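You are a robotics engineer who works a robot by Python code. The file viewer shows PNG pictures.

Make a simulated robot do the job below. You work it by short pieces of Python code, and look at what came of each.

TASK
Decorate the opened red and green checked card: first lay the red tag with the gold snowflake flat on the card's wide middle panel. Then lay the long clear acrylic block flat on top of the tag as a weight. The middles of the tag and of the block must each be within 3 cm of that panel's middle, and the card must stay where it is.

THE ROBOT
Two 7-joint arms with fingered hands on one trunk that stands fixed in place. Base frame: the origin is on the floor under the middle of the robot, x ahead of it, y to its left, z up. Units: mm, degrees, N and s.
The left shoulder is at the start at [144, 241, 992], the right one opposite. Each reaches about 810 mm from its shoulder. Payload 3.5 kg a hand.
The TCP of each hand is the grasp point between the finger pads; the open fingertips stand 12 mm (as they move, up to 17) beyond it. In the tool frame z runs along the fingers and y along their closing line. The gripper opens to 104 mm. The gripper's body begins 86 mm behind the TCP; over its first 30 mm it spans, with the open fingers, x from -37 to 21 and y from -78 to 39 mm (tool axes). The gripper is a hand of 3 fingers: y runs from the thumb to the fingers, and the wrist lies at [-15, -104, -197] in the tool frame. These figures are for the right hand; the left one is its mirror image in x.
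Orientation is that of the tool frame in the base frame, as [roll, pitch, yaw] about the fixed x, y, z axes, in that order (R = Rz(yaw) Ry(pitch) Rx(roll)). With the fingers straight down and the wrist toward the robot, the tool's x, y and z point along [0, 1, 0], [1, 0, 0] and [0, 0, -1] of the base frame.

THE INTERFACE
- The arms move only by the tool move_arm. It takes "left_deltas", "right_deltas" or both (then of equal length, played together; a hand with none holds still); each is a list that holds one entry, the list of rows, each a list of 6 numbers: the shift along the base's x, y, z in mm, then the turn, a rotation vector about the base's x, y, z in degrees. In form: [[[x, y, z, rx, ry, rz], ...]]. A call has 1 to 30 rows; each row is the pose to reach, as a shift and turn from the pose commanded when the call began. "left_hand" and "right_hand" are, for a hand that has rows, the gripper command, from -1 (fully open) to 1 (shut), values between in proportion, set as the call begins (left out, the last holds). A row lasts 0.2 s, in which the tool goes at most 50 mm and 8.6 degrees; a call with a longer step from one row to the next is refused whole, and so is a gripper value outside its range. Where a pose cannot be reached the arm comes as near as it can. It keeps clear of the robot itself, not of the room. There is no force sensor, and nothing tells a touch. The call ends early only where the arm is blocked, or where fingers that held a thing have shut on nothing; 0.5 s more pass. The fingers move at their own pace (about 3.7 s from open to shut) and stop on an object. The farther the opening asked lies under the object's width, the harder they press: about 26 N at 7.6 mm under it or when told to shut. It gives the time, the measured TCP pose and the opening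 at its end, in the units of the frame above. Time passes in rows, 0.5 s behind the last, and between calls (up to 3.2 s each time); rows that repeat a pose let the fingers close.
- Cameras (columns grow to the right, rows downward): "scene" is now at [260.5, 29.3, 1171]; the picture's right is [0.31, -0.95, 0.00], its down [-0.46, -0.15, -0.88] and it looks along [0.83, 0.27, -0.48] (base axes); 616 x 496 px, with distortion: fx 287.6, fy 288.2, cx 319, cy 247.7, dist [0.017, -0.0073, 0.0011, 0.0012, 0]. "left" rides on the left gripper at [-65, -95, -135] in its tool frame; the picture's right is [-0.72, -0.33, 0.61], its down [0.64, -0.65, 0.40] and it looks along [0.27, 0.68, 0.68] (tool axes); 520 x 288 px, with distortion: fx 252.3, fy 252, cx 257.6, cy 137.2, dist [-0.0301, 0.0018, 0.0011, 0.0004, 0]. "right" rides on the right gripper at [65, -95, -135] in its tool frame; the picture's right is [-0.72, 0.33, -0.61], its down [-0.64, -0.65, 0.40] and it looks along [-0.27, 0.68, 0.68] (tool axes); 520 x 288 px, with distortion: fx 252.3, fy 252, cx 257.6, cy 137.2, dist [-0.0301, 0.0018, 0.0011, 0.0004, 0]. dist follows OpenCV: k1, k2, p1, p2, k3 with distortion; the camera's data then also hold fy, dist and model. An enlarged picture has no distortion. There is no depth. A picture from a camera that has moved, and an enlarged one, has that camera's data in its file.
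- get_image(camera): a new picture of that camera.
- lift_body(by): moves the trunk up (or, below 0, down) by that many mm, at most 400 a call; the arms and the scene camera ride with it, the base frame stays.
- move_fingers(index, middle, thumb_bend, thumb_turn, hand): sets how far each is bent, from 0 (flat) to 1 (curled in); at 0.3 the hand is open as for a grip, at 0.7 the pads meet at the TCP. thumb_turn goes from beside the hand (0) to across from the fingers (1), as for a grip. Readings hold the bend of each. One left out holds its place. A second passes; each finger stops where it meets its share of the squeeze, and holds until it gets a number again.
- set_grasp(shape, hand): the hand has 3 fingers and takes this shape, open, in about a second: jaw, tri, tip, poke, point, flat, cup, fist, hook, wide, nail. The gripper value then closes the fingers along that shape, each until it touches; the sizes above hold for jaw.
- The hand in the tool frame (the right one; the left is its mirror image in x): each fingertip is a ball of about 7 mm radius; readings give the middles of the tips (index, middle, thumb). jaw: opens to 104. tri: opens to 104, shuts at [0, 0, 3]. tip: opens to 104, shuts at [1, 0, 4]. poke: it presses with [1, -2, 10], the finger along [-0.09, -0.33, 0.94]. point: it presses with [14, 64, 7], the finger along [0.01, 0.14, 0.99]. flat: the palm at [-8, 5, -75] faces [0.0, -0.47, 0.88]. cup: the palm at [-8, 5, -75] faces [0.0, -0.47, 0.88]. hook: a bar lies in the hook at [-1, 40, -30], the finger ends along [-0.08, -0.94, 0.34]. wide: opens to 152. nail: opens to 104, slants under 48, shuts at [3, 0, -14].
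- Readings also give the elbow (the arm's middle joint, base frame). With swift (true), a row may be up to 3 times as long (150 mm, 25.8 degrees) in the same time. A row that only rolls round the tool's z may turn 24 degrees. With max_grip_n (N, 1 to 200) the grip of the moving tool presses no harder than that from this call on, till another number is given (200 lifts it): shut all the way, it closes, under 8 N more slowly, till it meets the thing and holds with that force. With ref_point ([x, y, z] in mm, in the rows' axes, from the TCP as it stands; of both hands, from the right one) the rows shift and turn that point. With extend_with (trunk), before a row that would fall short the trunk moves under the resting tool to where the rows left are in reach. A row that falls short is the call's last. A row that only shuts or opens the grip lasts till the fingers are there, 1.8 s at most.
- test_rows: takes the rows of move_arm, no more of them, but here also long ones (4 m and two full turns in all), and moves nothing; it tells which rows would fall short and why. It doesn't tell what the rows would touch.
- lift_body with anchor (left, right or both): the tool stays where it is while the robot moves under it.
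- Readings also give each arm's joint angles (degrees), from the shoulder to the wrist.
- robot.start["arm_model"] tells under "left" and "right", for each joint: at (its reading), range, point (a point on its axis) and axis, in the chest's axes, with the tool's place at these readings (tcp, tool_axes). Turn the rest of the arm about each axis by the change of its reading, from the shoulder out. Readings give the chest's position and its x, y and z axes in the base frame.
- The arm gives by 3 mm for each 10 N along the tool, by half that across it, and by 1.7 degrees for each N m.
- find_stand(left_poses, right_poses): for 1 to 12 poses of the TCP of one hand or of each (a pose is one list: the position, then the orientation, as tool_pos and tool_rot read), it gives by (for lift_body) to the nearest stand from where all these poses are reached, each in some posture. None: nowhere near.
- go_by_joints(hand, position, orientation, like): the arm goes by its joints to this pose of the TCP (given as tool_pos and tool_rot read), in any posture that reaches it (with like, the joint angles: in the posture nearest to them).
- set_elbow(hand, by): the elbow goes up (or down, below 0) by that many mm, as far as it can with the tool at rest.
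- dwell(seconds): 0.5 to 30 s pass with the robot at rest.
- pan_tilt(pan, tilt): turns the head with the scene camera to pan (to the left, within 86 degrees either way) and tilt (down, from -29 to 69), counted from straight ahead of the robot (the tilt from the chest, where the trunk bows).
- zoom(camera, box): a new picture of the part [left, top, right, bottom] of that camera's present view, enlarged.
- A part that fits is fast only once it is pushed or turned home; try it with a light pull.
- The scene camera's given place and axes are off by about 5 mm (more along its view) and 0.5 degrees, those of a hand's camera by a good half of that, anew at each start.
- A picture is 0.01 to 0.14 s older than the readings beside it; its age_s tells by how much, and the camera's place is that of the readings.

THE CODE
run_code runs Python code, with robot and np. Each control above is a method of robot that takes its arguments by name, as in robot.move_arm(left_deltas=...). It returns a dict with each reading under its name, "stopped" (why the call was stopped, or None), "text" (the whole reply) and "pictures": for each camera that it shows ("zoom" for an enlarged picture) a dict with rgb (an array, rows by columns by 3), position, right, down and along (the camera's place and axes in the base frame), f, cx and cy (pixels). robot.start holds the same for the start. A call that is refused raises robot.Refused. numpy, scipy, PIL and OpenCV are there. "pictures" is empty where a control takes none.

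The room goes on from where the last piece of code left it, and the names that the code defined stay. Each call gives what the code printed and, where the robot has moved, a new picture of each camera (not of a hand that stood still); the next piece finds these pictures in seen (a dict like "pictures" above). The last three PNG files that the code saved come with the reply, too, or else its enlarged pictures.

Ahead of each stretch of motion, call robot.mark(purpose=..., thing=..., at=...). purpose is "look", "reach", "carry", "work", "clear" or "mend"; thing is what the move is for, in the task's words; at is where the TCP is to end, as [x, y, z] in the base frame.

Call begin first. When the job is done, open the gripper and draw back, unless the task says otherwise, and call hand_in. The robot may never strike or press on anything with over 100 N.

Request:
begin()

```text
The code runs in /workdir/runs/start0.
clock: 0.0
left_tool_pos: [383.3, 418.1, 1041.7]
left_tool_rot: [179.9, -0.1, 90.0]
left_width: 103.7
left_shape: jaw
left_bend: [0.3, 0.3, 0.3, 0.97]
left_fingertips: [[-5.7, 58.1, 3.1], [11.5, 59.1, 4.3], [0.3, -59.2, 2.1]]
left_joint angles: [27.1, 88.4, 55.3, 120.0, 101.9, -112.2, 31.3]
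left_elbow: [157.3, 542.5, 1009.7]
right_tool_pos: [501.5, -33.8, 1026.4]
right_tool_rot: [-180.0, 0.0, 90.0]
right_width: 103.6
right_shape: jaw
right_bend: [0.3, 0.3, 0.3, 0.97]
right_fingertips: [[6.0, 57.0, 3.4], [-11.2, 58.7, 4.4], [-0.6, -59.3, 3.5]]
right_joint angles: [137.4, 19.1, -72.6, 106.6, -95.2, 106.1, -94.7]
right_elbow: [399.3, -312.1, 1135.5]
trunk travel left (down, up): [-94.0, 661.0]
chest position: [125.4, -0.1, 999.5]
chest axes: [[0.9375, 0.0004, -0.348], [-0.0004, 1.0, 0.0], [0.348, 0.0001, 0.9375]]
head pan, tilt: [18.1, 28.9]
at 0 s; pictures: scene, right, left
```

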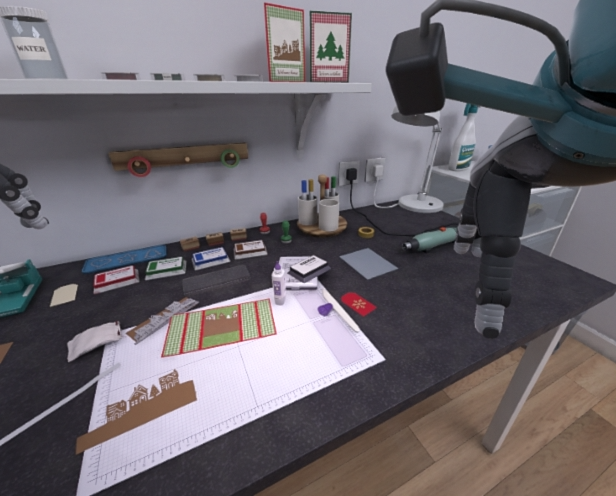

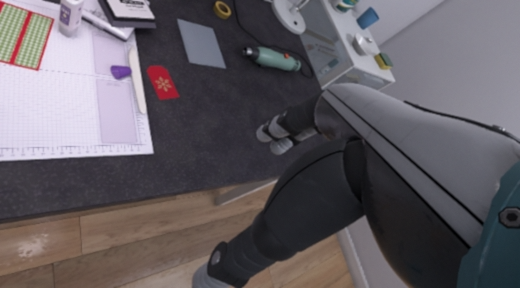

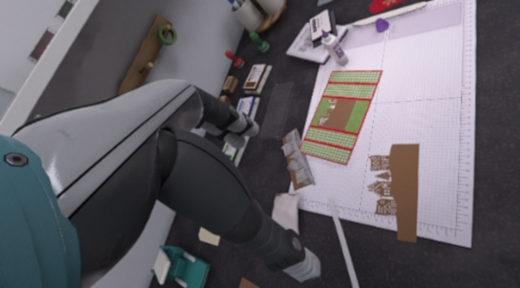

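```python
import numpy as np, cv2
from PIL import Image
print(robot.start.keys())
for k,v in robot.start['pictures'].items():
    print(k,{a:b for a,b in v.items() if a!='rgb'})
print(robot.start['arm_model'])
z1=robot.zoom(camera='scene',box=[120,230,400,400])
z2=robot.zoom(camera='scene',box=[160,240,280,330])
z3=robot.zoom(camera='scene',box=[310,260,410,340])
print(z1['text'])
print({a:b for a,b in z1['pictures']['zoom'].items() if a!='rgb'}, z1['pictures']['zoom']['rgb'].shape)
```

```text
dict_keys(['stopped', 'text', 'clock', 'left_tool_pos', 'left_tool_rot', 'left_width', 'left_shape', 'left_bend', 'left_fingertips', 'left_joint angles', 'left_elbow', 'right_tool_pos', 'right_tool_rot', 'right_width', 'right_shape', 'right_bend', 'right_fingertips', 'right_joint angles', 'right_elbow', 'trunk travel left (down, up)', 'chest position', 'chest axes', 'head pan, tilt', 'pictures', 'arm_model'])
scene {'position': array([ 260.5,   29.3, 1171. ]), 'right': array([ 0.3104, -0.9506,  0.    ]), 'down': array([-0.4599, -0.1502, -0.8752]), 'along': array([ 0.832 ,  0.2717, -0.4838]), 'f': 287.6, 'cx': 319.0, 'cy': 247.7, 'fy': 288.2, 'dist': array([ 0.017 , -0.0073,  0.0011,  0.0012,  0.    ]), 'model': 'radial', 'age_s': 0.025}
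right {'position': array([ 407.2,   32.2, 1159.6]), 'right': array([ 0.3271, -0.7199,  0.6123]), 'down': array([-0.652 , -0.6409, -0.4052]), 'along': array([ 0.684 , -0.2667, -0.6789]), 'f': 252.3, 'cx': 257.6, 'cy': 137.2, 'fy': 252.0, 'dist': array([-0.0301,  0.0018,  0.0011,  0.0004,  0.    ]), 'model': 'radial', 'age_s': 0.033}
left {'position': array([ 286.5,  355.3, 1174.9]), 'right': array([-0.3244, -0.719 , -0.6147]), 'down': array([-0.6537,  0.6401, -0.4037]), 'along': array([ 0.6837,  0.2709, -0.6776]), 'f': 252.3, 'cx': 257.6, 'cy': 137.2, 'fy': 252.0, 'dist': array([-0.0301,  0.0018,  0.0011,  0.0004,  0.    ]), 'model': 'radial', 'age_s': 0.052}
{'left': {'at': [27.13, 88.43, 55.28, 120.0, 101.89, -112.17, 31.28], 'range': [[-66.0, 170.0], [-23.0, 147.0], [-147.0, 147.0], [2.0, 144.0], [-164.0, 164.0], [-115.0, 115.0], [-172.0, 172.0]], 'point': [[20.0, 173.5, 0.0], [20.0, 240.5, 0.0], [21.1, 331.0, -2.2], [27.6, 542.7, 21.1], [39.4, 525.1, 112.3], [59.9, 434.1, 277.1], [106.3, 434.1, 247.5]], 'axis': [[0.0, -1.0, 0.0], [0.89, 0.0, 0.456], [-0.0125, -0.9996, 0.0243], [0.9911, -0.0156, -0.1319], [-0.1083, 0.4803, -0.8704], [-0.2794, -0.8549, -0.437], [-0.8427, 0.0002, 0.5384]], 'slides': [False, False, False, False, False, False, False], 'tcp': [226.6, 419.0, 128.7], 'tool_axes': [[-0.0001, 1.0, -0.0006], [0.9371, 0.0003, 0.349], [0.349, -0.0005, -0.9371]]}, 'right': {'at': [137.42, 19.11, -72.62, 106.62, -95.23, 106.07, -94.66], 'range': [[-66.0, 170.0], [-23.0, 147.0], [-147.0, 147.0], [2.0, 144.0], [-164.0, 164.0], [-115.0, 115.0], [-172.0, 172.0]], 'point': [[20.0, -173.5, 0.0], [20.0, -240.5, 0.0], [77.8, -270.1, 63.0], [212.6, -313.4, 222.3], [213.1, -229.7, 264.1], [176.9, -48.4, 304.9], [223.2, -48.3, 275.2]], 'axis': [[0.0, -1.0, 0.0], [0.7363, 0.0,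 -0.6766], [0.6393, -0.3275, 0.6957], [-0.7689, -0.2822, 0.5737], [-0.191, 0.9577, 0.2152], [-0.5376, 0.0814, -0.8393], [0.8421, 0.0, -0.5394]], 'slides': [False, False, False, False, False, False, False], 'tcp': [343.5, -33.2, 156.3], 'tool_axes': [[0.0, 1.0, 0.0001], [0.9375, 0.0, 0.3479], [0.3479, 0.0001, -0.9375]]}}
2.21 times; it has an f, cx and cy of its own
{'position': array([ 260.5,   29.3, 1171. ]), 'right': array([ 0.3104, -0.9506,  0.    ]), 'down': array([-0.4599, -0.1502, -0.8752]), 'along': array([ 0.832 ,  0.2717, -0.4838]), 'f': 634.8, 'cx': 437.4, 'cy': 103.0, 'age_s': 0.025} (500, 616, 3)
at 0 s; pictures: 002_zoom.png, 003_zoom.png, 004_zoom.png
```

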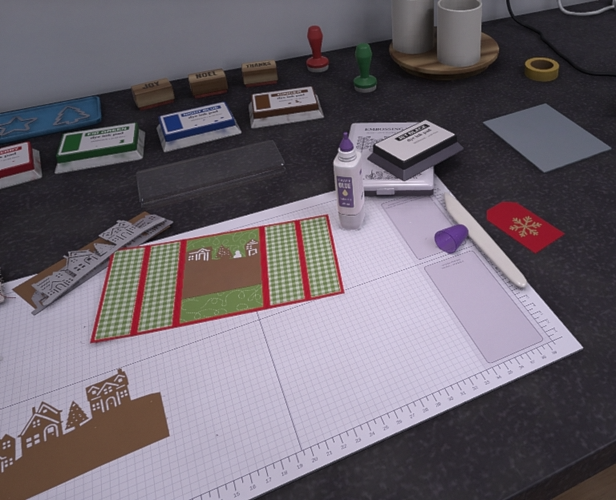

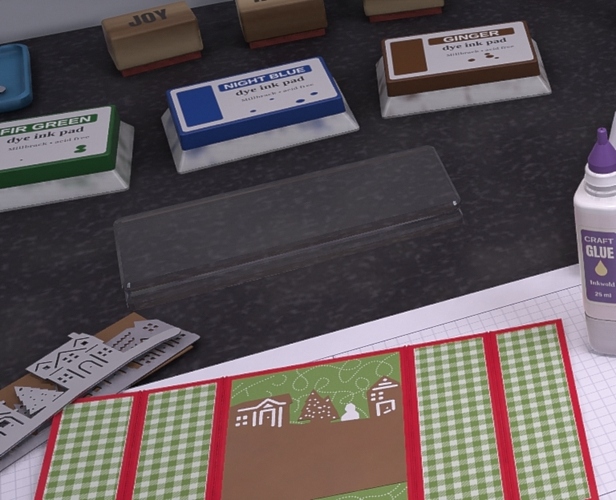

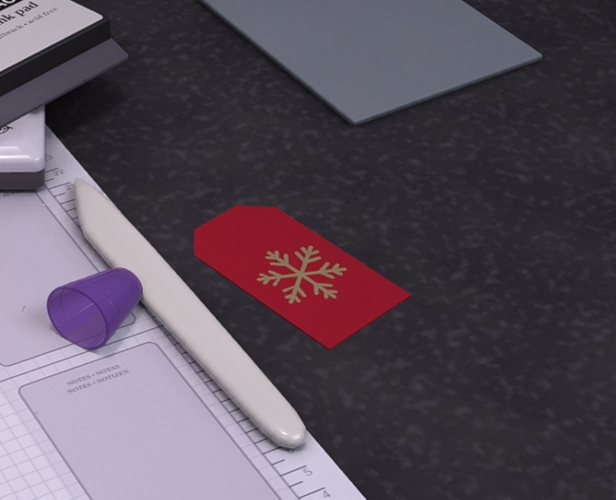

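```python
z4=robot.zoom(camera='right',box=[120,50,210,110])
z5=robot.zoom(camera='left',box=[250,55,400,175])
z6=robot.zoom(camera='scene',box=[335,285,385,322])
for z in (z2,z3,z4,z5,z6):
    print({a:b for a,b in z['pictures']['zoom'].items() if a in('f','cx','cy')}, z['pictures']['zoom']['rgb'].shape)
```

```text
{'f': 1480.8, 'cx': 816.5, 'cy': 59.3} (500, 616, 3)
{'f': 1776.2, 'cx': 55.6, 'cy': -71.2} (500, 616, 3)
{'f': 1188.0, 'cx': 700.9, 'cy': 417.1} (289, 520, 3)
{'f': 599.5, 'cx': 97.6, 'cy': 198.4} (289, 520, 3)
{'f': 3549.5, 'cx': -197.2, 'cy': -435.5} (500, 616, 3)
at 0 s; pictures: 005_zoom.png, 006_zoom.png, 007_zoom.png
```

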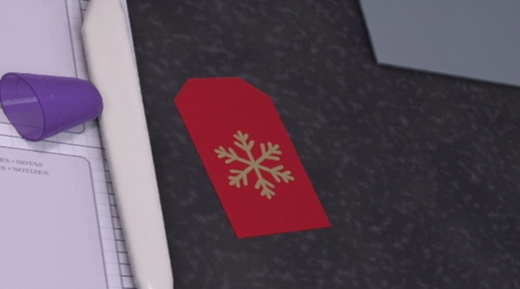

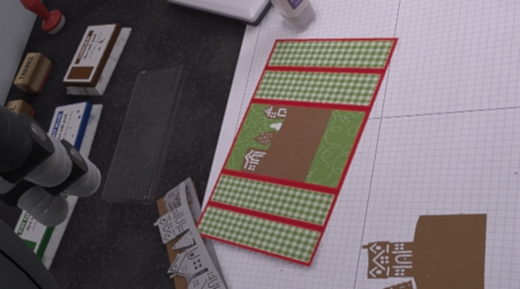

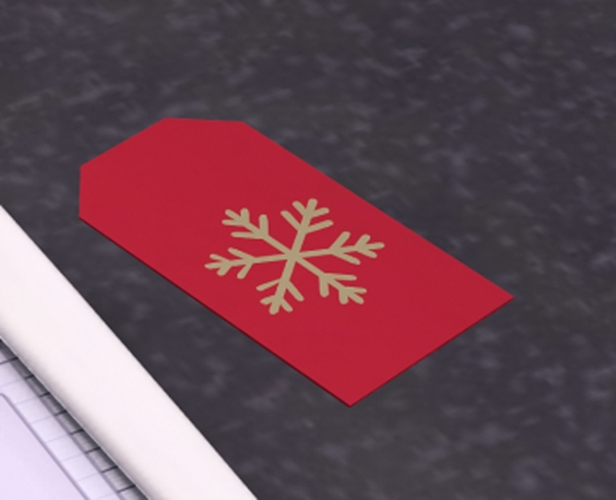

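```python
def P(z): 
    return z['pictures']['zoom'] if 'pictures' in z else z
def ray(c,u,v):
    c=P(c)
    if 'dist' in c and c.get('dist') is not None:
        K=np.array([[c['f'],0,c['cx']],[0,c.get('fy',c['f']),c['cy']],[0,0,1]])
        x,y=cv2.undistortPoints(np.array([[[u,v]]],float),K,np.array(c['dist']))[0,0]
    else:
        x,y=(u-c['cx'])/c['f'],(v-c['cy'])/c['f']
    d=np.array(c['along'])+x*np.array(c['right'])+y*np.array(c['down'])
    return np.array(c['position'],float),d/np.linalg.norm(d)
def tri(*obs):
    A=np.zeros((3,3));b=np.zeros(3);R=[]
    for c,u,v in obs:
        o,d=ray(c,u,v);M=np.eye(3)-np.outer(d,d);A+=M;b+=M@o;R.append((o,M))
    p=np.linalg.solve(A,b)
    return p.round(1),[round(float(np.linalg.norm(M@(p-o))),1) for o,M in R]
def onz(c,u,v,z):
    o,d=ray(c,u,v);return (o+d*(z-o[2])/d[2]).round(1)
def proj(c,p):
    c=P(c);q=np.array(p,float)-c['position']
    x,y,z=q@c['right'],q@c['down'],q@c['along']
    if 'dist' in c:
        K=np.array([[c['f'],0,c['cx']],[0,c.get('fy',c['f']),c['cy']],[0,0,1]])
        return cv2.projectPoints(np.array([[x,y,z]]),np.zeros(3),np.zeros(3),K,np.array(c['dist']))[0][0,0]
    return np.array([c['cx']+c['f']*x/z,c['cy']+c['f']*y/z])
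print('tag')
for a,b in [((351,405),(238,238)),((514,296),(331,226)),((80,216),(175,101)),((167,118),(237,77)),((294,256),(254,165)),((244,122),(271,97)),((81,167),(188,79))]:
    print(tri((z6,*a),(z4,*b)))
print('card')
for a,b in [((90,342),(310,266)),((344,292),(397,38)),((329,214),(276,39)),((110,252),(196,233))]:
    print(tri((z1,*a),(z5,*b)))
z7=robot.zoom(camera='scene',box=[155,285,285,370])
z8=robot.zoom(camera='left',box=[255,75,305,150])
z9=robot.zoom(camera='right',box=[0,0,140,80])
```

```text
tag
(array([698.6,  80.7, 778.5]), [0.6, 0.6])
(array([731.8,  59.9, 779.5]), [0.9, 0.9])
(array([727.5, 132.2, 781.1]), [0.1, 0.1])
(array([754.9, 124.1, 784. ]), [0.7, 0.7])
(array([728.6,  96. , 781.1]), [0.6, 0.6])
(array([761.8, 111.4, 781. ]), [0.5, 0.5])
(array([739.2, 135.2, 782.1]), [0.3, 0.3])
card
(array([501.7, 393.5, 767.9]), [1.0, 1.0])
(array([618.3, 232. , 759.2]), [1.1, 1.1])
(array([709.6, 292.4, 758.9]), [2.0, 2.0])
(array([586.9, 451.1, 770.4]), [1.1, 1.1])
at 0 s; pictures: 008_zoom.png, 009_zoom.png, 010_zoom.png
```

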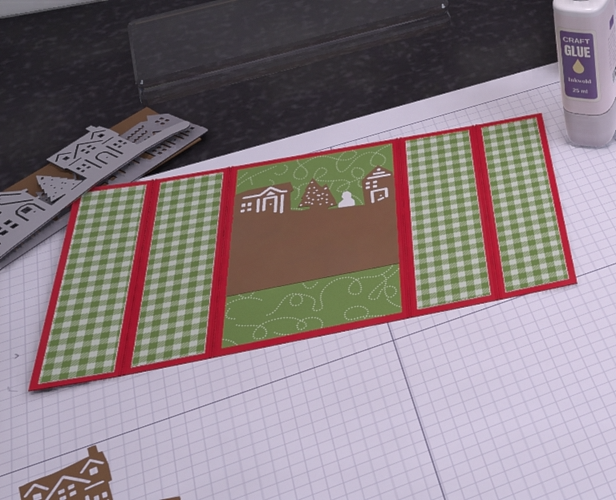

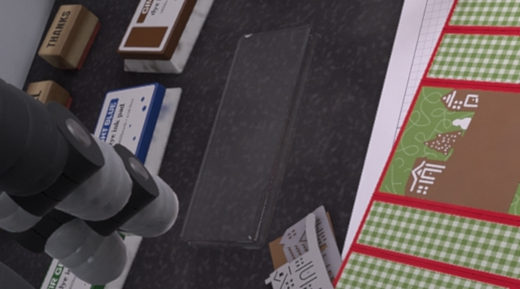

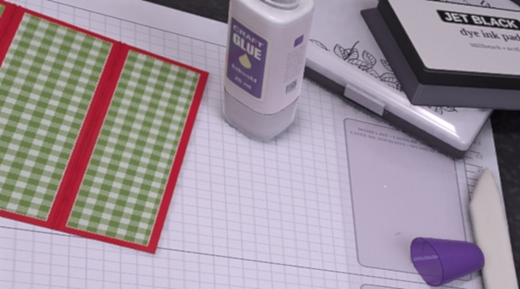

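```python
def tiles(cam,boxes):
    return [P(robot.zoom(camera=cam,box=list(map(int,b)))) for b in boxes]
def grid(x0,y0,x1,y1,w,h):
    xs=np.linspace(x0,x1-w,int(np.ceil((x1-x0-w)/(w*0.85)))+1);ys=np.linspace(y0,y1-h,int(np.ceil((y1-y0-h)/(h*0.85)))+1)
    return [(x,y,x+w,y+h) for y in ys for x in xs]
T={'scene':tiles('scene',grid(60,230,480,495,120,96)),
   'right':tiles('right',grid(0,0,300,220,130,72)),
   'left':tiles('left',grid(250,0,519,280,130,72))}
print({k:len(v) for k,v in T.items()})
def ortho(ts,z,x0=350,x1=950,y0=-100,y1=600,s=2):
    # rows: x from x1 to x0, cols: y from y1 to y0
    X,Y=np.meshgrid(np.arange(x1,x0,-1/s),np.arange(y1,y0,-1/s),indexing='ij')
    out=np.zeros(X.shape+(3,),np.uint8);best=np.full(X.shape,0.)
    for c in ts:
        c=P(c)
        q=np.stack([X,Y,np.full_like(X,z)],-1)-c['position']
        d=q@c['along'];x=(q@c['right'])/d;y=(q@c['down'])/d
        if 'dist' in c:
            k1,k2,p1,p2,k3=c['dist'];r2=x*x+y*y;f=1+k1*r2+k2*r2*r2
            x,y=x*f+2*p1*x*y+p2*(r2+2*x*x),y*f+p1*(r2+2*y*y)+2*p2*x*y
        u=c['cx']+c['f']*x;v=c['cy']+c.get('fy',c['f'])*y
        h,w=c['rgb'].shape[:2]
        m=np.minimum(np.minimum(u,w-1-u),np.minimum(v,h-1-v));m[d<=0]=-1
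        im=cv2.remap(np.ascontiguousarray(c['rgb']),u.astype(np.float32),v.astype(np.float32),cv2.INTER_LINEAR)
        k=m>best;out[k]=im[k];best[k]=m[k]
    return out
O={k:ortho(v,765) for k,v in T.items()}
for k in O: Image.fromarray(O[k]).save(f'o_{k}.png')
```

```text
{'scene': 16, 'right': 12, 'left': 15}
at 0 s; pictures: o_scene.png, o_right.png, o_left.png
```

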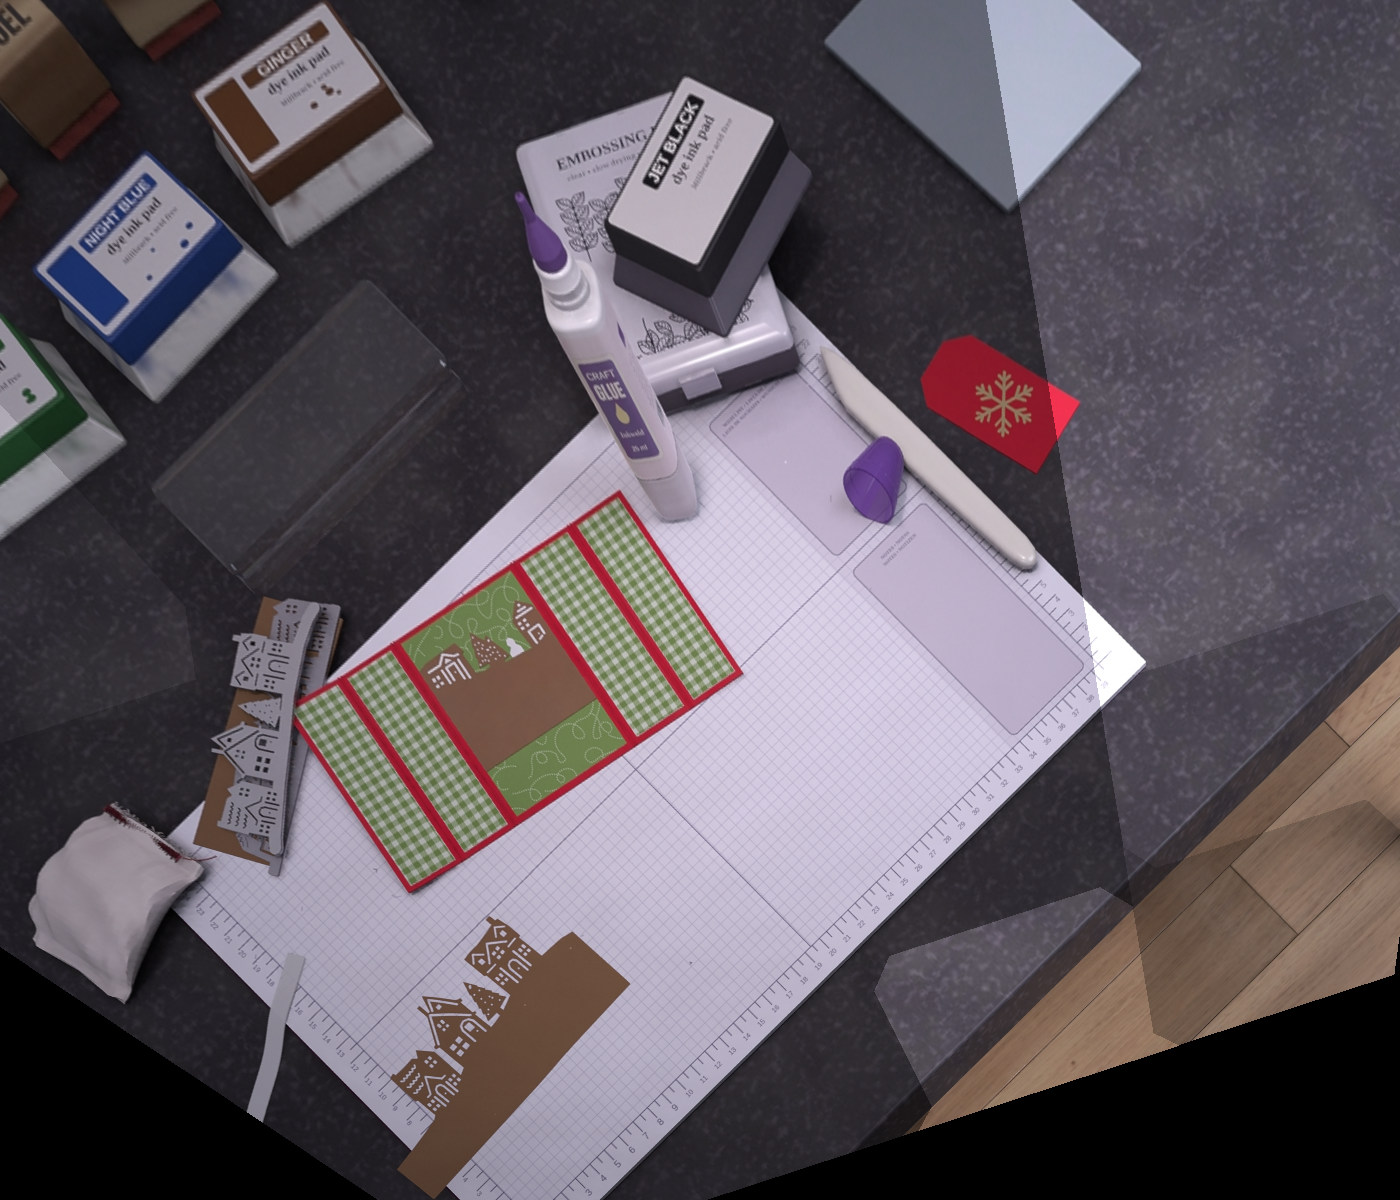

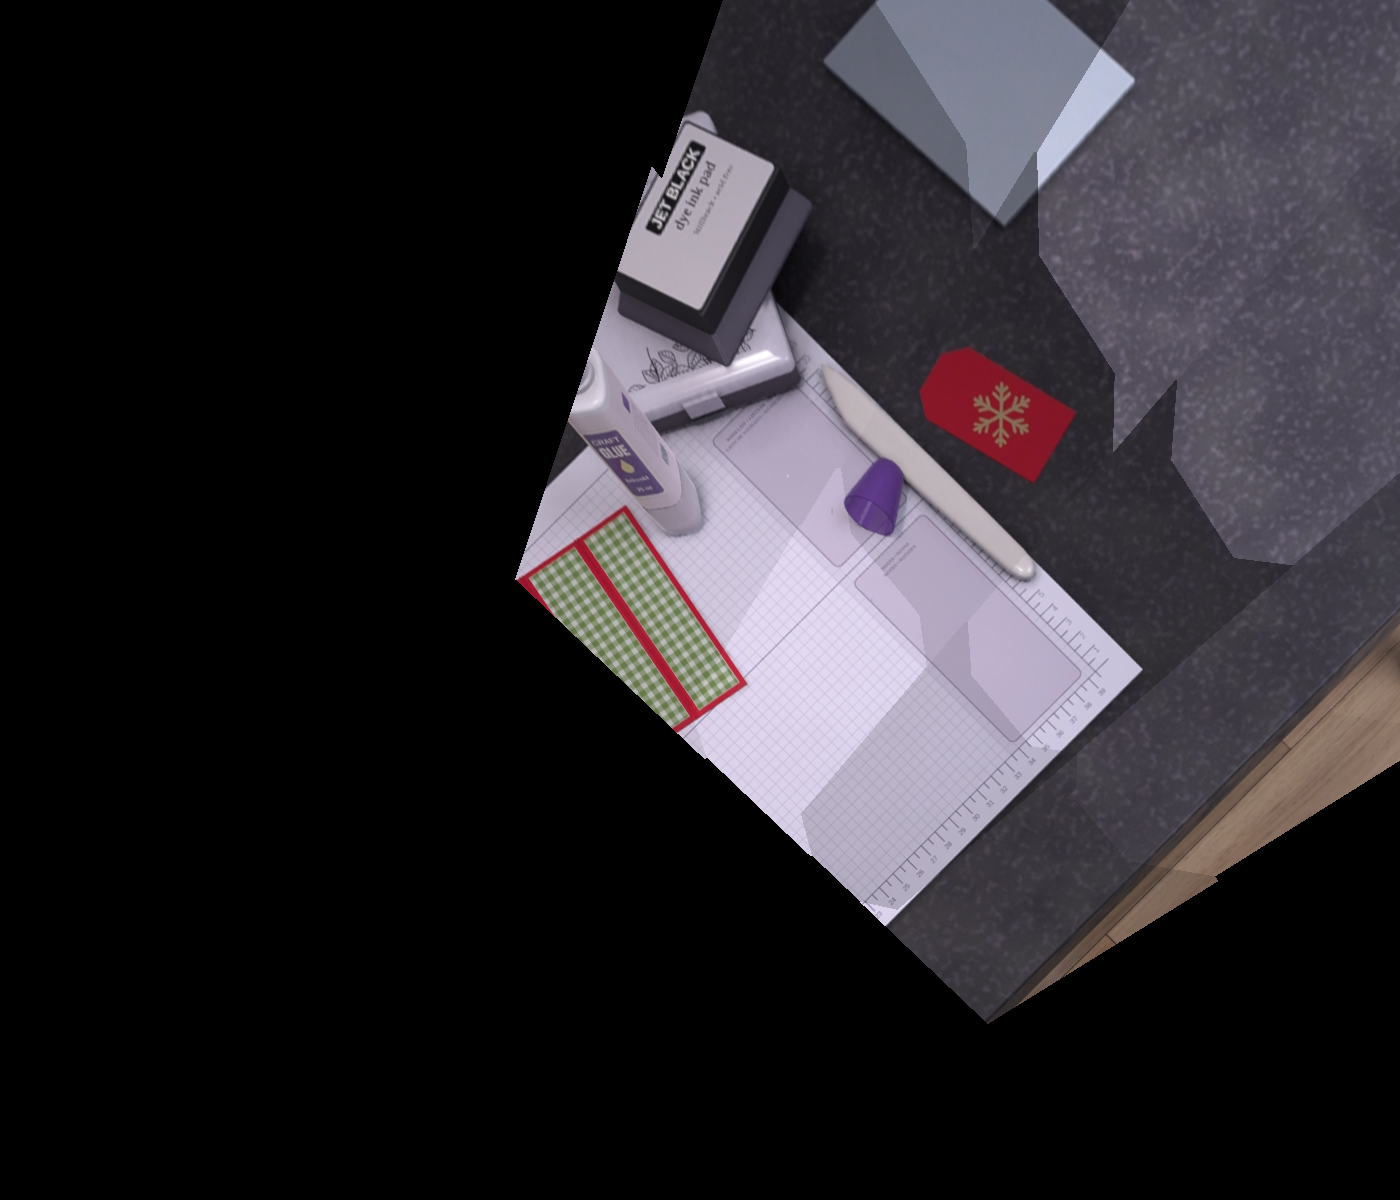

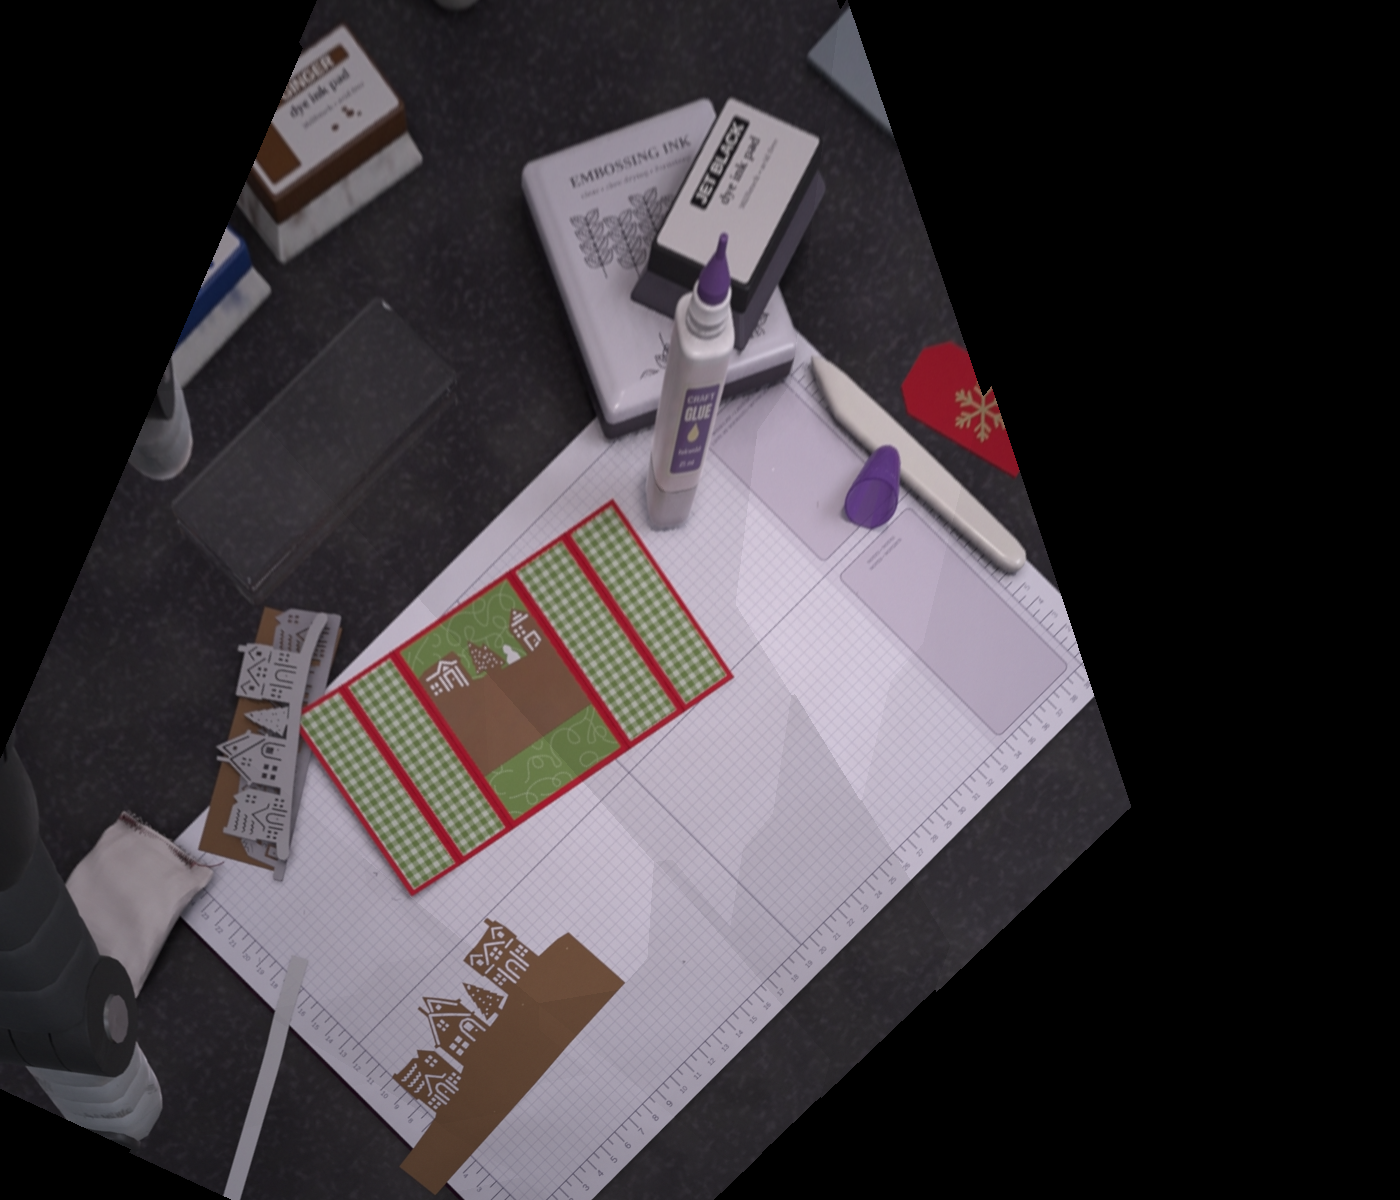

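```python
from scipy.optimize import least_squares
from scipy.spatial.transform import Rotation as Ro
def px2w(u,v,z=765): return np.array([950-v/2,600-u/2,z])
def hp(im):
    g=np.log(cv2.cvtColor(im,cv2.COLOR_RGB2GRAY).astype(np.float32)+8)
    return cv2.GaussianBlur(g,(0,0),1.2)-cv2.GaussianBlur(g,(0,0),6)
H={k:hp(O[k]) for k in O}
def match(a,b,u,v,r=22,s=28):
    t=a[v-r:v+r+1,u-r:u+r+1];w=b[v-r-s:v+r+s+1,u-r-s:u+r+s+1]
    if t.shape!=(2*r+1,)*2 or w.shape!=(2*(r+s)+1,)*2: return None
    m=cv2.matchTemplate(w,t,cv2.TM_CCOEFF_NORMED);_,mx,_,(i,j)=cv2.minMaxLoc(m)
    if not(0<i<2*s and 0<j<2*s): return None
    di=0.5*(m[j,i-1]-m[j,i+1])/(m[j,i-1]-2*mx+m[j,i+1]);dj=0.5*(m[j-1,i]-m[j+1,i])/(m[j-1,i]-2*mx+m[j+1,i])
    return u+i-s+di,v+j-s+dj,mx
pts=[(619,495),(738,672),(690,703),(575,528),(633,742),(516,566),(513,822),(401,644),(411,887),(450,668),(525,625),(625,984),(572,936),(495,935),(440,1020),(410,1085),(405,1140),(636,768),(810,946),(1014,732),(1081,665),(855,572),(838,553),(1000,403),(1036,468),(930,385),(965,340),(1140,662),(1008,205),(830,52),(935,850),(1000,785)]
M=[]
for u,v in pts:
    d={'scene':(u,v)}
    for k in('right','left'):
        m=match(H['scene'],H[k],u,v)
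        if m and m[2]>0.72: d[k]=m[:2]
    M.append(d);print((u,v),{k:np.round(np.array(d[k])-[u,v],1) for k in d if k!='scene'})
```

```text
(619, 495) {'right': array([ 6.2, 15. ]), 'left': array([-6.7,  8.8])}
(738, 672) {'right': array([ 4. , 10.6]), 'left': array([-9.1,  3.7])}
(690, 703) {'right': array([23.1, -2. ]), 'left': array([-8.3,  3.6])}
(575, 528) {'right': array([ 7. , 14.8]), 'left': array([-6.2,  8.6])}
(633, 742) {'left': array([-6.9,  3.6])}
(516, 566) {'left': array([-4.7,  8.8])}
(513, 822) {'left': array([-3. ,  3.1])}
(401, 644) {'left': array([-1.,  8.])}
(411, 887) {'left': array([1.1, 2.1])}
(450, 668) {'left': array([-1.9,  7.3])}
(525, 625) {'right': array([-26.9,  23.1]), 'left': array([-4.2,  7.3])}
(625, 984) {'left': array([-5.3, -0.9])}
(572, 936) {'left': array([-3.8,  0.9])}
(495, 935) {'left': array([-2.2,  1.2])}
(440, 1020) {'left': array([-0.2,  0. ])}
(410, 1085) {'left': array([ 1. , -1.2])}
(405, 1140) {'left': array([ 1.7, -1.9])}
(636, 768) {'left': array([-6.3,  3.1])}
(810, 946) {'left': array([-9.7, -1.9])}
(1014, 732) {'right': array([-1.,  7.]), 'left': array([-15.1,  -0.1])}
(1081, 665) {}
(855, 572) {'right': array([ 1.5, 11.3]), 'left': array([-13. ,   4.6])}
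(838, 553) {'right': array([ 1.4, 11.4]), 'left': array([-13.1,   4.8])}
(1000, 403) {'right': array([-2.4, 11.1])}
(1036, 468) {'right': array([-2.7,  9.7])}
(930, 385) {'right': array([-1. , 11.9]), 'left': array([-18.8,   4.7])}
(965, 340) {'right': array([-1.9, 12.1])}
(1140, 662) {'right': array([-4. ,  6.9])}
(1008, 205) {'right': array([-3.6, 14.4])}
(830, 52) {'right': array([-0.8, 18.8]), 'left': array([-17.4,  14. ])}
(935, 850) {'right': array([0.8, 4.9]), 'left': array([-13.1,  -2. ])}
(1000, 785) {'right': array([13.2, -7.8]), 'left': array([-15.3,  -1.3])}
at 0 s; pictures: none, as the robot has not moved
```

```python
for i,k in[(2,'right'),(10,'right'),(31,'right')]: M[i].pop(k,None)
C0={k:robot.start['pictures'][k] for k in('scene','right','left')}
use=[d for d in M if len(d)>1 and d['scene'] not in[(830,52),(1008,205),(411,887)]]
def back(k,uv,par,z):
    o=np.array(C0[k]['position']);d=px2w(*uv)-o
    o2=o+par[:3];d2=Ro.from_rotvec(np.radians(par[3:])).apply(d)
    return o2+d2*(z-o2[2])/d2[2]
def res(x):
    z=x[0];par={'scene':x[1:7],'right':x[7:13],'left':x[13:19]};r=[]
    for d in use:
        p=back('scene',d['scene'],par['scene'],z)
        for k in d:
            if k!='scene': r+=list((back(k,d[k],par[k],z)-p)[:2]/0.4)
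    r+=list(par['scene'][:3]/4)+list(par['scene'][3:]/0.4)
    for k in('right','left'): r+=list(par[k][:3]/2.2)+list(par[k][3:]/0.25)
    return np.array(r)
s=least_squares(res,np.r_[765,np.zeros(18)])
print(s.x.round(2),s.cost,len(s.fun));print(np.sqrt(np.diag(np.linalg.inv(s.jac.T@s.jac))).round(2))
ZT=s.x[0];par={'scene':s.x[1:7],'right':s.x[7:13],'left':s.x[13:19]}
S=lambda u,v,dz=0,k='scene':back(k,(u,v),par[k],ZT+dz).round(1)
print('tag',[S(*p) for p in[(1038,472),(1079,403),(926,404),(970,335),(921,380),(946,339)]])
print('panel',[S(*p) for p in[(399,642),(515,564),(634,744),(514,824)]])
print('table edge',S(920,1130),S(1399,647))
print('mat corner',S(1146,662))
print('ruler 19->38', np.linalg.norm(S(816,966)-S(1090,698)))
for dz in(5,10,12,15,20):
    print(dz,[S(*p,dz) for p in[(366,278),(446,362),(232,567),(152,489)]],[S(*p,dz,'left') for p in[(384,298),(458,378),(248,584),(171,508)]])
```

```text
[ 7.6131e+02  1.6200e+00  4.2700e+00 -4.9900e+00 -5.6000e-01 -1.0000e-02
  1.5000e-01  2.2600e+00 -0.0000e+00  1.1500e+00 -5.0000e-02  1.3000e-01
 -3.0000e-02 -2.7500e+00 -1.2900e+00  3.6000e-01 -2.0000e-01  1.0000e-02
 -2.2000e-01] 19.660473944071768 90
[4.08 1.7  2.05 1.68 0.11 0.1  0.16 1.7  1.9  1.67 0.16 0.17 0.16 1.65
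 2.12 1.69 0.11 0.14 0.16]
tag [array([713.6,  82.3, 761.3]), array([748.3,  62. , 761.3]), array([746.7, 138. , 761.3]), array([781.3, 116.2, 761.3]), array([758.6, 140.5, 761.3]), array([779.2, 128.2, 761.3])]
panel [array([625.3, 397.4, 761.3]), array([664.6, 340.6, 761.3]), array([576.1, 281.8, 761.3]), array([535.9, 340.7, 761.3])]
table edge [385.7 140.  761.3] [628.6 -98.3 761.3]
mat corner [619.6  28.3 761.3]
ruler 19->38 191.06156075987653
5 [array([798.3, 409.3, 766.3]), array([757.9, 370.5, 766.3]), array([656.5, 473.6, 766.3]), array([693.9, 512.2, 766.3])] [array([796.9, 403.2, 766.3]), array([757. , 366.4, 766.3]), array([654.4, 471.5, 766.3]), array([692.2, 509.6, 766.3])]
10 [array([791.6, 404.6, 771.3]), array([751.7, 366.3, 771.3]), array([651.5, 468.1, 771.3]), array([688.5, 506.2, 771.3])] [array([790.6, 402.6, 771.3]), array([751.2, 366.3, 771.3]), array([649.8, 470. , 771.3]), array([687.2, 507.7, 771.3])]
12 [array([788.9, 402.7, 773.3]), array([749.2, 364.6, 773.3]), array([649.6, 465.9, 773.3]), array([686.4, 503.8, 773.3])] [array([788.1, 402.3, 773.3]), array([748.9, 366.2, 773.3]), array([648. , 469.4, 773.3]), array([685.2, 507. , 773.3])]
15 [array([784.8, 399.9, 776.3]), array([745.5, 362.1, 776.3]), array([646.6, 462.6, 776.3]), array([683.1, 500.2, 776.3])] [array([784.3, 402. , 776.3]), array([745.4, 366.1, 776.3]), array([645.3, 468.6, 776.3]), array([682.3, 505.8, 776.3])]
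20 [array([778.1, 395.2, 781.3]), array([739.3, 357.9, 781.3]), array([641.7, 457.1, 781.3]), array([677.7, 494.2, 781.3])] [array([778.1, 401.4, 781.3]), array([739.7, 366. , 781.3]), array([640.8, 467.2, 781.3]), array([677.3, 503.9, 781.3])]
at 0 s; pictures: none, as the robot has not moved
```

```python
for dz in(80,90,100): print(dz,S(519,192,dz),S(724,233,dz,'left'))
def Rdown(psi):
    a=np.radians(psi);y=np.array([np.cos(a),np.sin(a),0]);z=np.array([0,0,-1.]);return np.stack([np.cross(y,z),y,z],1)
def rpy(R): return Ro.from_matrix(R).as_euler('xyz',degrees=True)
p0=np.array(robot.start['left_tool_pos']);R0=Rdown(0)
def rel(p,R,pb,Rb): return [float(a) for a in np.r_[np.array(p)-pb,np.degrees(Ro.from_matrix(R@Rb.T).as_rotvec())]]
seq=[([748,103,860],-30),([748,103,760],-30),([748,103,830],-30),([620,180,830],-45),([600,340,830],-57),([600,340,760],-57),([600,340,850],-57),([718,435,850],44),([718,435,775],44),([718,435,830],44),([600,340,830],-57),([600,340,775],-57)]
print(robot.test_rows(left_deltas=[[rel(p,Rdown(a),p0,R0) for p,a in seq]])['text'])
seq2=seq[:-2]+[([600,340,830],123),([600,340,775],123)]
print(robot.test_rows(left_deltas=[[rel(p,Rdown(a),p0,R0) for p,a in seq2]])['text'])
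a=robot.zoom(camera='scene',box=[158,305,225,362]);b=robot.zoom(camera='scene',box=[215,293,282,350])
```

```text
80 [732.8 278.7 841.3] [729.4 255.5 841.3]
90 [718.3 271.2 851.3] [716.  258.5 851.3]
100 [703.8 263.6 861.3] [702.7 261.4 861.3]
left hand would fall short: row 1, 2, 3, 4 (row 1: joint 2 at its end (1 is at the shoulder); short by 61.0 mm and 4.0 degrees; another posture of the arm reaches the last pose; with extend_with the robot looks for a place from which the rows are in reach)
left fingertips at the last pose, as now bent (base frame): [[626.0, 289.0, 772.0], [641.0, 297.0, 771.0], [567.0, 390.0, 772.0]]
left hand would fall short: row 1, 2, 3, 4 (row 1: joint 2 at its end (1 is at the shoulder); short by 61.0 mm and 4.0 degrees; another posture of the arm reaches the last pose; with extend_with the robot looks for a place from which the rows are in reach)
left fingertips at the last pose, as now bent (base frame): [[573.0, 393.0, 772.0], [558.0, 384.0, 771.0], [631.0, 291.0, 772.0]]
at 0 s; pictures: scene, 056_zoom.png, 057_zoom.png
```

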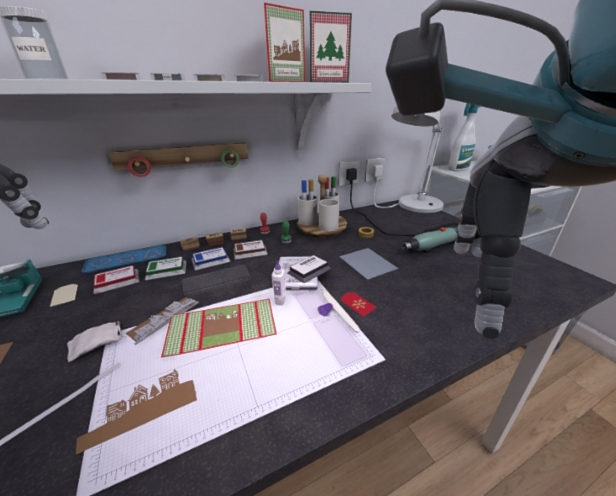

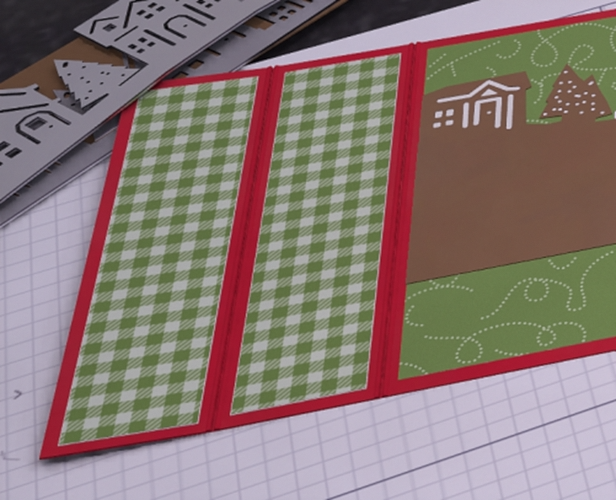

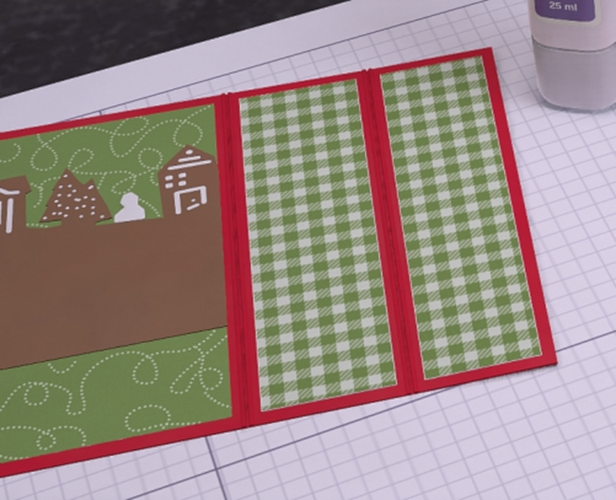

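```python
AM=robot.start['arm_model']
def fk(hand,q,st=None):
    st=st or robot.start
    m=AM[hand];R=np.eye(3);t=np.zeros(3);pts=[]
    for i in range(7):
        p=np.array(m['point'][i]);a=np.array(m['axis'][i]);a=a/np.linalg.norm(a)
        pts.append(R@p+t)
        Ri=Ro.from_rotvec(a*np.radians(q[i]-m['at'][i])).as_matrix()
        t=t+R@(p-Ri@p);R=R@Ri
    Cx=np.array(st['chest axes']).T;c=np.array(st['chest position'])
    return c+Cx@(R@np.array(m['tcp'])+t),Cx@R@np.array(m['tool_axes']).T,[c+Cx@p for p in pts]
print(fk('left',AM['left']['at']))
def iks(hand,p,R,n=25,st=None):
    rg=np.array(AM[hand]['range']);rng=np.random.default_rng(0);out=[]
    def f(q):
        a,B,_=fk(hand,q,st);return np.r_[a-p,200*Ro.from_matrix(B@R.T).as_rotvec()]
    for i in range(n):
        s=least_squares(f,rng.uniform(rg[:,0],rg[:,1]),bounds=(rg[:,0],rg[:,1]),max_nfev=40)
        if s.cost<0.5: out.append((round(float(np.minimum(s.x-rg[:,0],rg[:,1]-s.x).min()),1),s.x.round(0).tolist(),fk(hand,s.x,st)[2][3].round(0).tolist()))
    return sorted(out,reverse=True)
for o in iks('left',np.array([748,103,760]),Rdown(-30)): print(o)
print(robot.find_stand(right_poses=[[748,103,760]+rpy(Rdown(-30)).tolist()])['text'])
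print(robot.find_stand(left_poses=[list(p)+rpy(Rdown(a)).tolist() for p,a in seq])['text'])
```

```text
(array([ 382.4575 ,  419.00351, 1041.29945]), array([[-7.0255000e-04,  9.9998313e-01,  1.0769000e-03],
       [ 9.9999990e-01,  7.0974000e-04, -4.5411000e-04],
       [-5.2770000e-04,  1.0767000e-03, -9.9998325e-01]]), [array([144.0806, 173.408 , 992.54  ]), array([144.0538, 240.408 , 992.54  ]), array([144.28325, 330.90822, 990.0947 ]), array([ 158.40072,  542.61315, 1009.67645]), array([ 201.20786,  525.02699, 1091.07005]), array([ 277.81341,  434.05167, 1238.43605]), array([ 311.01261,  434.06727, 1194.53885])])
(42.5, [95.0, 20.0, -67.0, 62.0, 63.0, -62.0, 9.0], [430.0, 317.0, 926.0])
(37.6, [87.0, 15.0, -48.0, 62.0, 50.0, -70.0, 3.0], [425.0, 296.0, 892.0])
(33.7, [83.0, 11.0, -38.0, 62.0, 42.0, -74.0, -1.0], [421.0, 279.0, 876.0])
(5.3, [107.0, 22.0, -91.0, 62.0, -100.0, 50.0, -167.0], [434.0, 326.0, 975.0])
(2.5, [98.0, 21.0, -72.0, 62.0, -113.0, 59.0, -170.0], [431.0, 322.0, 937.0])
(1.7, [131.0, 9.0, -145.0, 62.0, 140.0, -24.0, -3.0], [434.0, 273.0, 1075.0])
by: None
by: 0.0
at 0 s; pictures: scene
```

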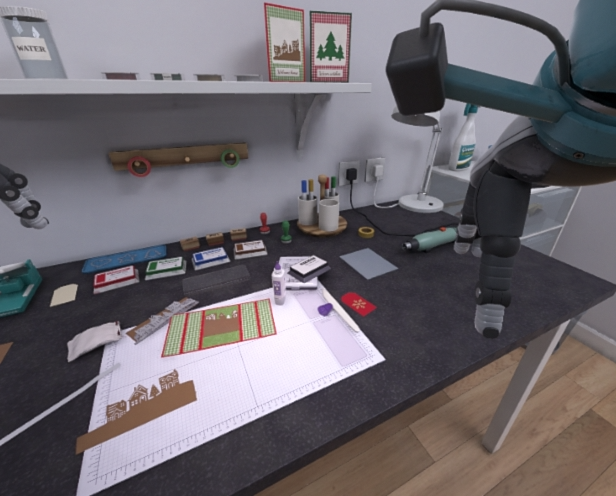

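```python
q0=np.array(AM['left']['at'])
sol=iks('left',np.array([735,110,880]),Rdown(-30),n=40)
for o in sol: print(o)
q1=np.array(sol[0][1])
for t in np.linspace(0,1,11):
    p,R,pts=fk('left',q0+(q1-q0)*t);print(round(t,1),p.round(),R[:,2].round(2),pts[3].round(),pts[5].round())
for mid in ([420,380,920],[450,330,900],[400,400,900]):
    sq=[(mid,-5),([620,180,870],-22)]+seq
    print(mid,robot.test_rows(left_deltas=[[rel(p,Rdown(a),p0,R0) for p,a in sq]])['text'])
print([p.round() for p in fk('right',AM['right']['at'])[2]])
```

```text
(44.3, [110.0, 23.0, -71.0, 65.0, 74.0, -71.0, 12.0], [433.0, 331.0, 1000.0])
(6.7, [144.0, 13.0, -140.0, 65.0, 139.0, -36.0, -1.0], [405.0, 292.0, 1137.0])
(3.6, [110.0, 22.0, -70.0, 65.0, -106.0, 71.0, -168.0], [433.0, 331.0, 998.0])
(2.8, [133.0, 21.0, -116.0, 65.0, -70.0, 48.0, -169.0], [417.0, 326.0, 1093.0])
(1.5, [89.0, -0.0, -14.0, 65.0, -155.0, 96.0, 170.0], [435.0, 233.0, 910.0])
(0.9, [104.0, 20.0, -58.0, 65.0, -115.0, 77.0, -171.0], [436.0, 319.0, 973.0])
0.0 [ 382.  419. 1041.] [ 0. -0. -1.] [ 158.  543. 1010.] [ 278.  434. 1238.]
0.1 [ 415.  430. 1019.] [ 0.01 -0.18 -0.98] [170. 542. 975.] [ 309.  479. 1210.]
0.2 [454. 430. 993.] [ 0.   -0.33 -0.95] [192. 536. 945.] [ 350.  509. 1175.]
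0.3 [498. 416. 966.] [-0.02 -0.44 -0.9 ] [220. 525. 921.] [ 398.  520. 1137.]
0.4 [544. 387. 941.] [-0.05 -0.51 -0.86] [255. 509. 905.] [ 452.  510. 1103.]
0.5 [589. 345. 919.] [-0.1  -0.53 -0.84] [292. 487. 898.] [ 507.  480. 1077.]
0.6 [628. 293. 901.] [-0.14 -0.51 -0.85] [330. 462. 902.] [ 557.  432. 1062.]
0.7 [661. 238. 888.] [-0.16 -0.45 -0.88] [365. 433. 915.] [ 598.  371. 1056.]
0.8 [688. 187. 878.] [-0.16 -0.34 -0.93] [395. 402. 937.] [ 628.  305. 1058.]
0.9 [712. 145. 874.] [-0.11 -0.18 -0.98] [418. 368. 966.] [ 646.  240. 1066.]
1.0 [737. 118. 879.] [-0.01  0.   -1.  ] [ 432.  333. 1000.] [ 654.  181. 1077.]
[420, 380, 920] every row is in reach
left fingertips at the last pose, as now bent (base frame): [[626.0, 289.0, 772.0], [641.0, 297.0, 771.0], [567.0, 390.0, 772.0]]
[450, 330, 900] every row is in reach
left fingertips at the last pose, as now bent (base frame): [[626.0, 289.0, 772.0], [641.0, 297.0, 771.0], [567.0, 390.0, 772.0]]
[400, 400, 900] every row is in reach
left fingertips at the last pose, as now bent (base frame): [[626.0, 289.0, 772.0], [641.0, 297.0, 771.0], [567.0, 390.0, 772.0]]
[array([ 144., -174.,  993.]), array([ 144., -241.,  993.]), array([ 220., -270., 1031.]), array([ 402., -313., 1134.]), array([ 417., -230., 1173.]), array([ 397.,  -48., 1224.]), array([ 430.,  -48., 1180.])]
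at 0 s; pictures: scene
```

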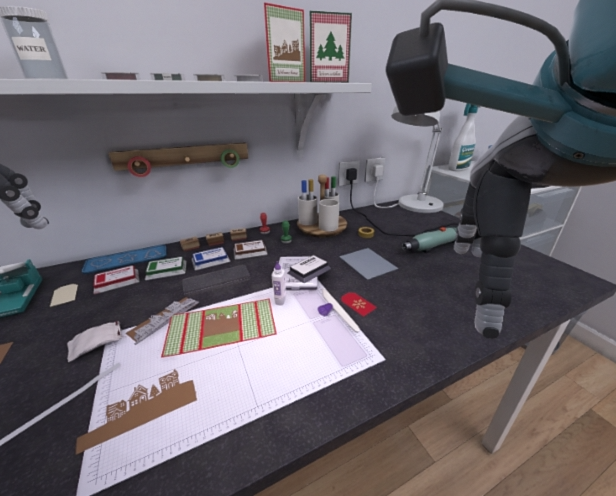

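```python
from math import comb
def bez(ps,t):
    n=len(ps)-1;return sum(comb(n,i)*(1-t)**(n-i)*t**i*np.array(p,float) for i,p in enumerate(ps))
def ease(n): 
    t=np.arange(1,n+1)/n;return 0.5*t+0.5*(3*t*t-2*t**3)
cur={'p':p0.copy(),'R':Ro.from_euler('xyz',robot.start['left_tool_rot'],degrees=True).as_matrix()}
def rows(path): return [[rel(p,R,cur['p'],cur['R']) for p,R in path]]
def go(path,**kw):
    r=robot.move_arm(left_deltas=rows(path),**kw)
    cur['p'],cur['R']=np.array(path[-1][0],float),path[-1][1]
    show(r);return r
def show(r):
    print('stopped',r['stopped']);print('\n'.join(l for l in r['text'].split('\n') if not l.startswith('right')))
ctl=[p0,[430,340,860],[600,130,880],[748,103,830]]
path=[(bez(ctl,t),Rdown(-30.5*t)) for t in ease(20)]
print(max(np.linalg.norm(path[i+1][0]-path[i][0]) for i in range(19)), min(np.linalg.norm((p+R[:,1]*50)[:2]-[703,262]) for p,R in path))
t=robot.test_rows(left_deltas=rows(path+[([748,103,745],Rdown(-30.5))]))['text'];print(t)
if t.startswith('every'):
    robot.mark(purpose='reach',thing='red tag with the gold snowflake',at=[748,103,760])
    r=robot.set_grasp(shape='nail',hand='left');show(r)
    r=go(path,left_hand=0.077)
```

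```text
36.15658241124233 113.44904964258383
every row is in reach
left fingertips at the last pose, as now bent (base frame): [[794.0, 69.0, 741.0], [804.0, 83.0, 740.0], [696.0, 134.0, 743.0]]
stopped None
clock: 0.9
left_tool_pos: [383.4, 417.9, 1041.7]
left_tool_rot: [179.9, -0.1, 90.0]
left_width: 103.1
left_shape: nail
left_bend: [0.31, 0.9, 0.3, 0.97]
left_fingertips: [[-1.1, 57.5, 1.8], [8.9, -2.9, -41.9], [0.3, -59.2, 2.1]]
left_joint angles: [27.1, 88.4, 55.3, 120.0, 101.9, -112.2, 31.3]
left_elbow: [157.3, 542.5, 1009.7]
trunk travel left (down, up): [-94.0, 661.0]
chest position: [125.4, -0.2, 999.5]
chest axes: [[0.9375, 0.0, -0.348], [0.0, 1.0, 0.0], [0.348, 0.0, 0.9375]]
head pan, tilt: [18.1, 28.9]
stopped None
clock: 6.2
left_tool_pos: [746.2, 103.3, 829.7]
left_tool_rot: [-179.5, 0.0, 59.6]
left_width: 48.8
left_shape: nail
left_bend: [0.6, 0.93, 0.39, 1.0]
left_fingertips: [[-1.5, 30.8, -13.6], [8.5, -4.8, -46.6], [-1.3, -32.1, -14.3]]
left_joint angles: [94.5, 14.6, -47.6, 61.9, 53.7, -77.2, 3.5]
left_elbow: [431.5, 294.9, 928.2]
left joints allow a turn about the tool's z of: [40.0, -90.0]
trunk travel left (down, up): [-94.0, 661.0]
chest position: [125.2, -0.1, 999.8]
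chest axes: [[0.9376, 0.0, -0.3476], [0.0, 1.0, -0.0001], [0.3476, 0.0001, 0.9376]]
head pan, tilt: [18.1, 28.9]
at 6 s; pictures: scene, left
```

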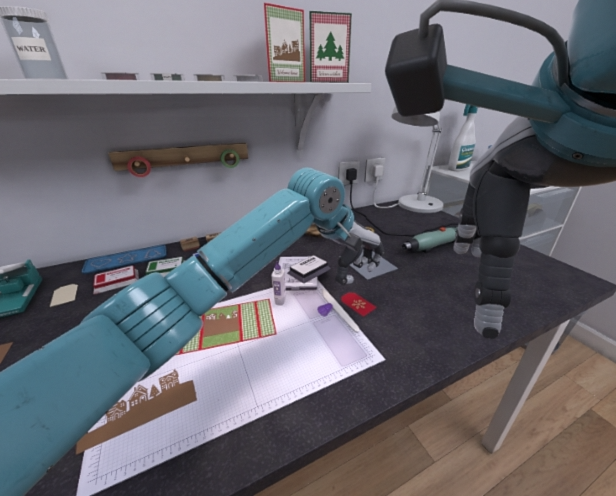

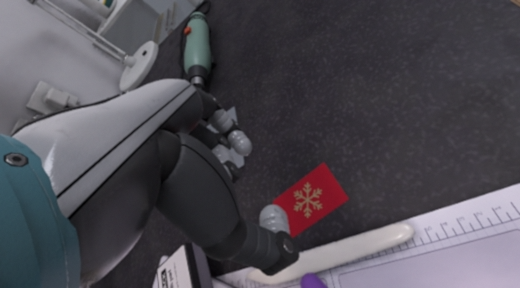

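```python
r1=r
L1=robot.zoom(camera='left',box=[190,110,400,250])
S1=robot.zoom(camera='scene',box=[315,245,400,325])
R1=robot.zoom(camera='right',box=[110,10,230,110])
for z in(L1,S1,R1): print({a:b for a,b in P(z).items() if a!='rgb'})
```

```text
{'position': array([633.2,  96.8, 965. ]), 'right': array([-0.6486, -0.4555, -0.6097]), 'down': array([-0.2408,  0.8828, -0.4033]), 'along': array([ 0.722 , -0.1148, -0.6823]), 'f': 513.4, 'cx': 182.4, 'cy': 56.1, 'age_s': 0.039}
{'position': array([ 260.3,   29.3, 1171.3]), 'right': array([ 3.101e-01, -9.507e-01,  1.000e-04]), 'down': array([-0.4599, -0.1501, -0.8752]), 'along': array([ 0.8321,  0.2713, -0.4838]), 'f': 1806.6, 'cx': 66.6, 'cy': 16.7, 'age_s': 0.045}
{'position': array([ 407. ,   32.4, 1159.6]), 'right': array([ 0.3269, -0.7196,  0.6126]), 'down': array([-0.6519, -0.6411, -0.4052]), 'along': array([ 0.6843, -0.2669, -0.6786]), 'f': 708.7, 'cx': 510.1, 'cy': 365.3, 'age_s': 0.054}
at 6 s; pictures: 070_zoom.png, 071_zoom.png, 072_zoom.png
```

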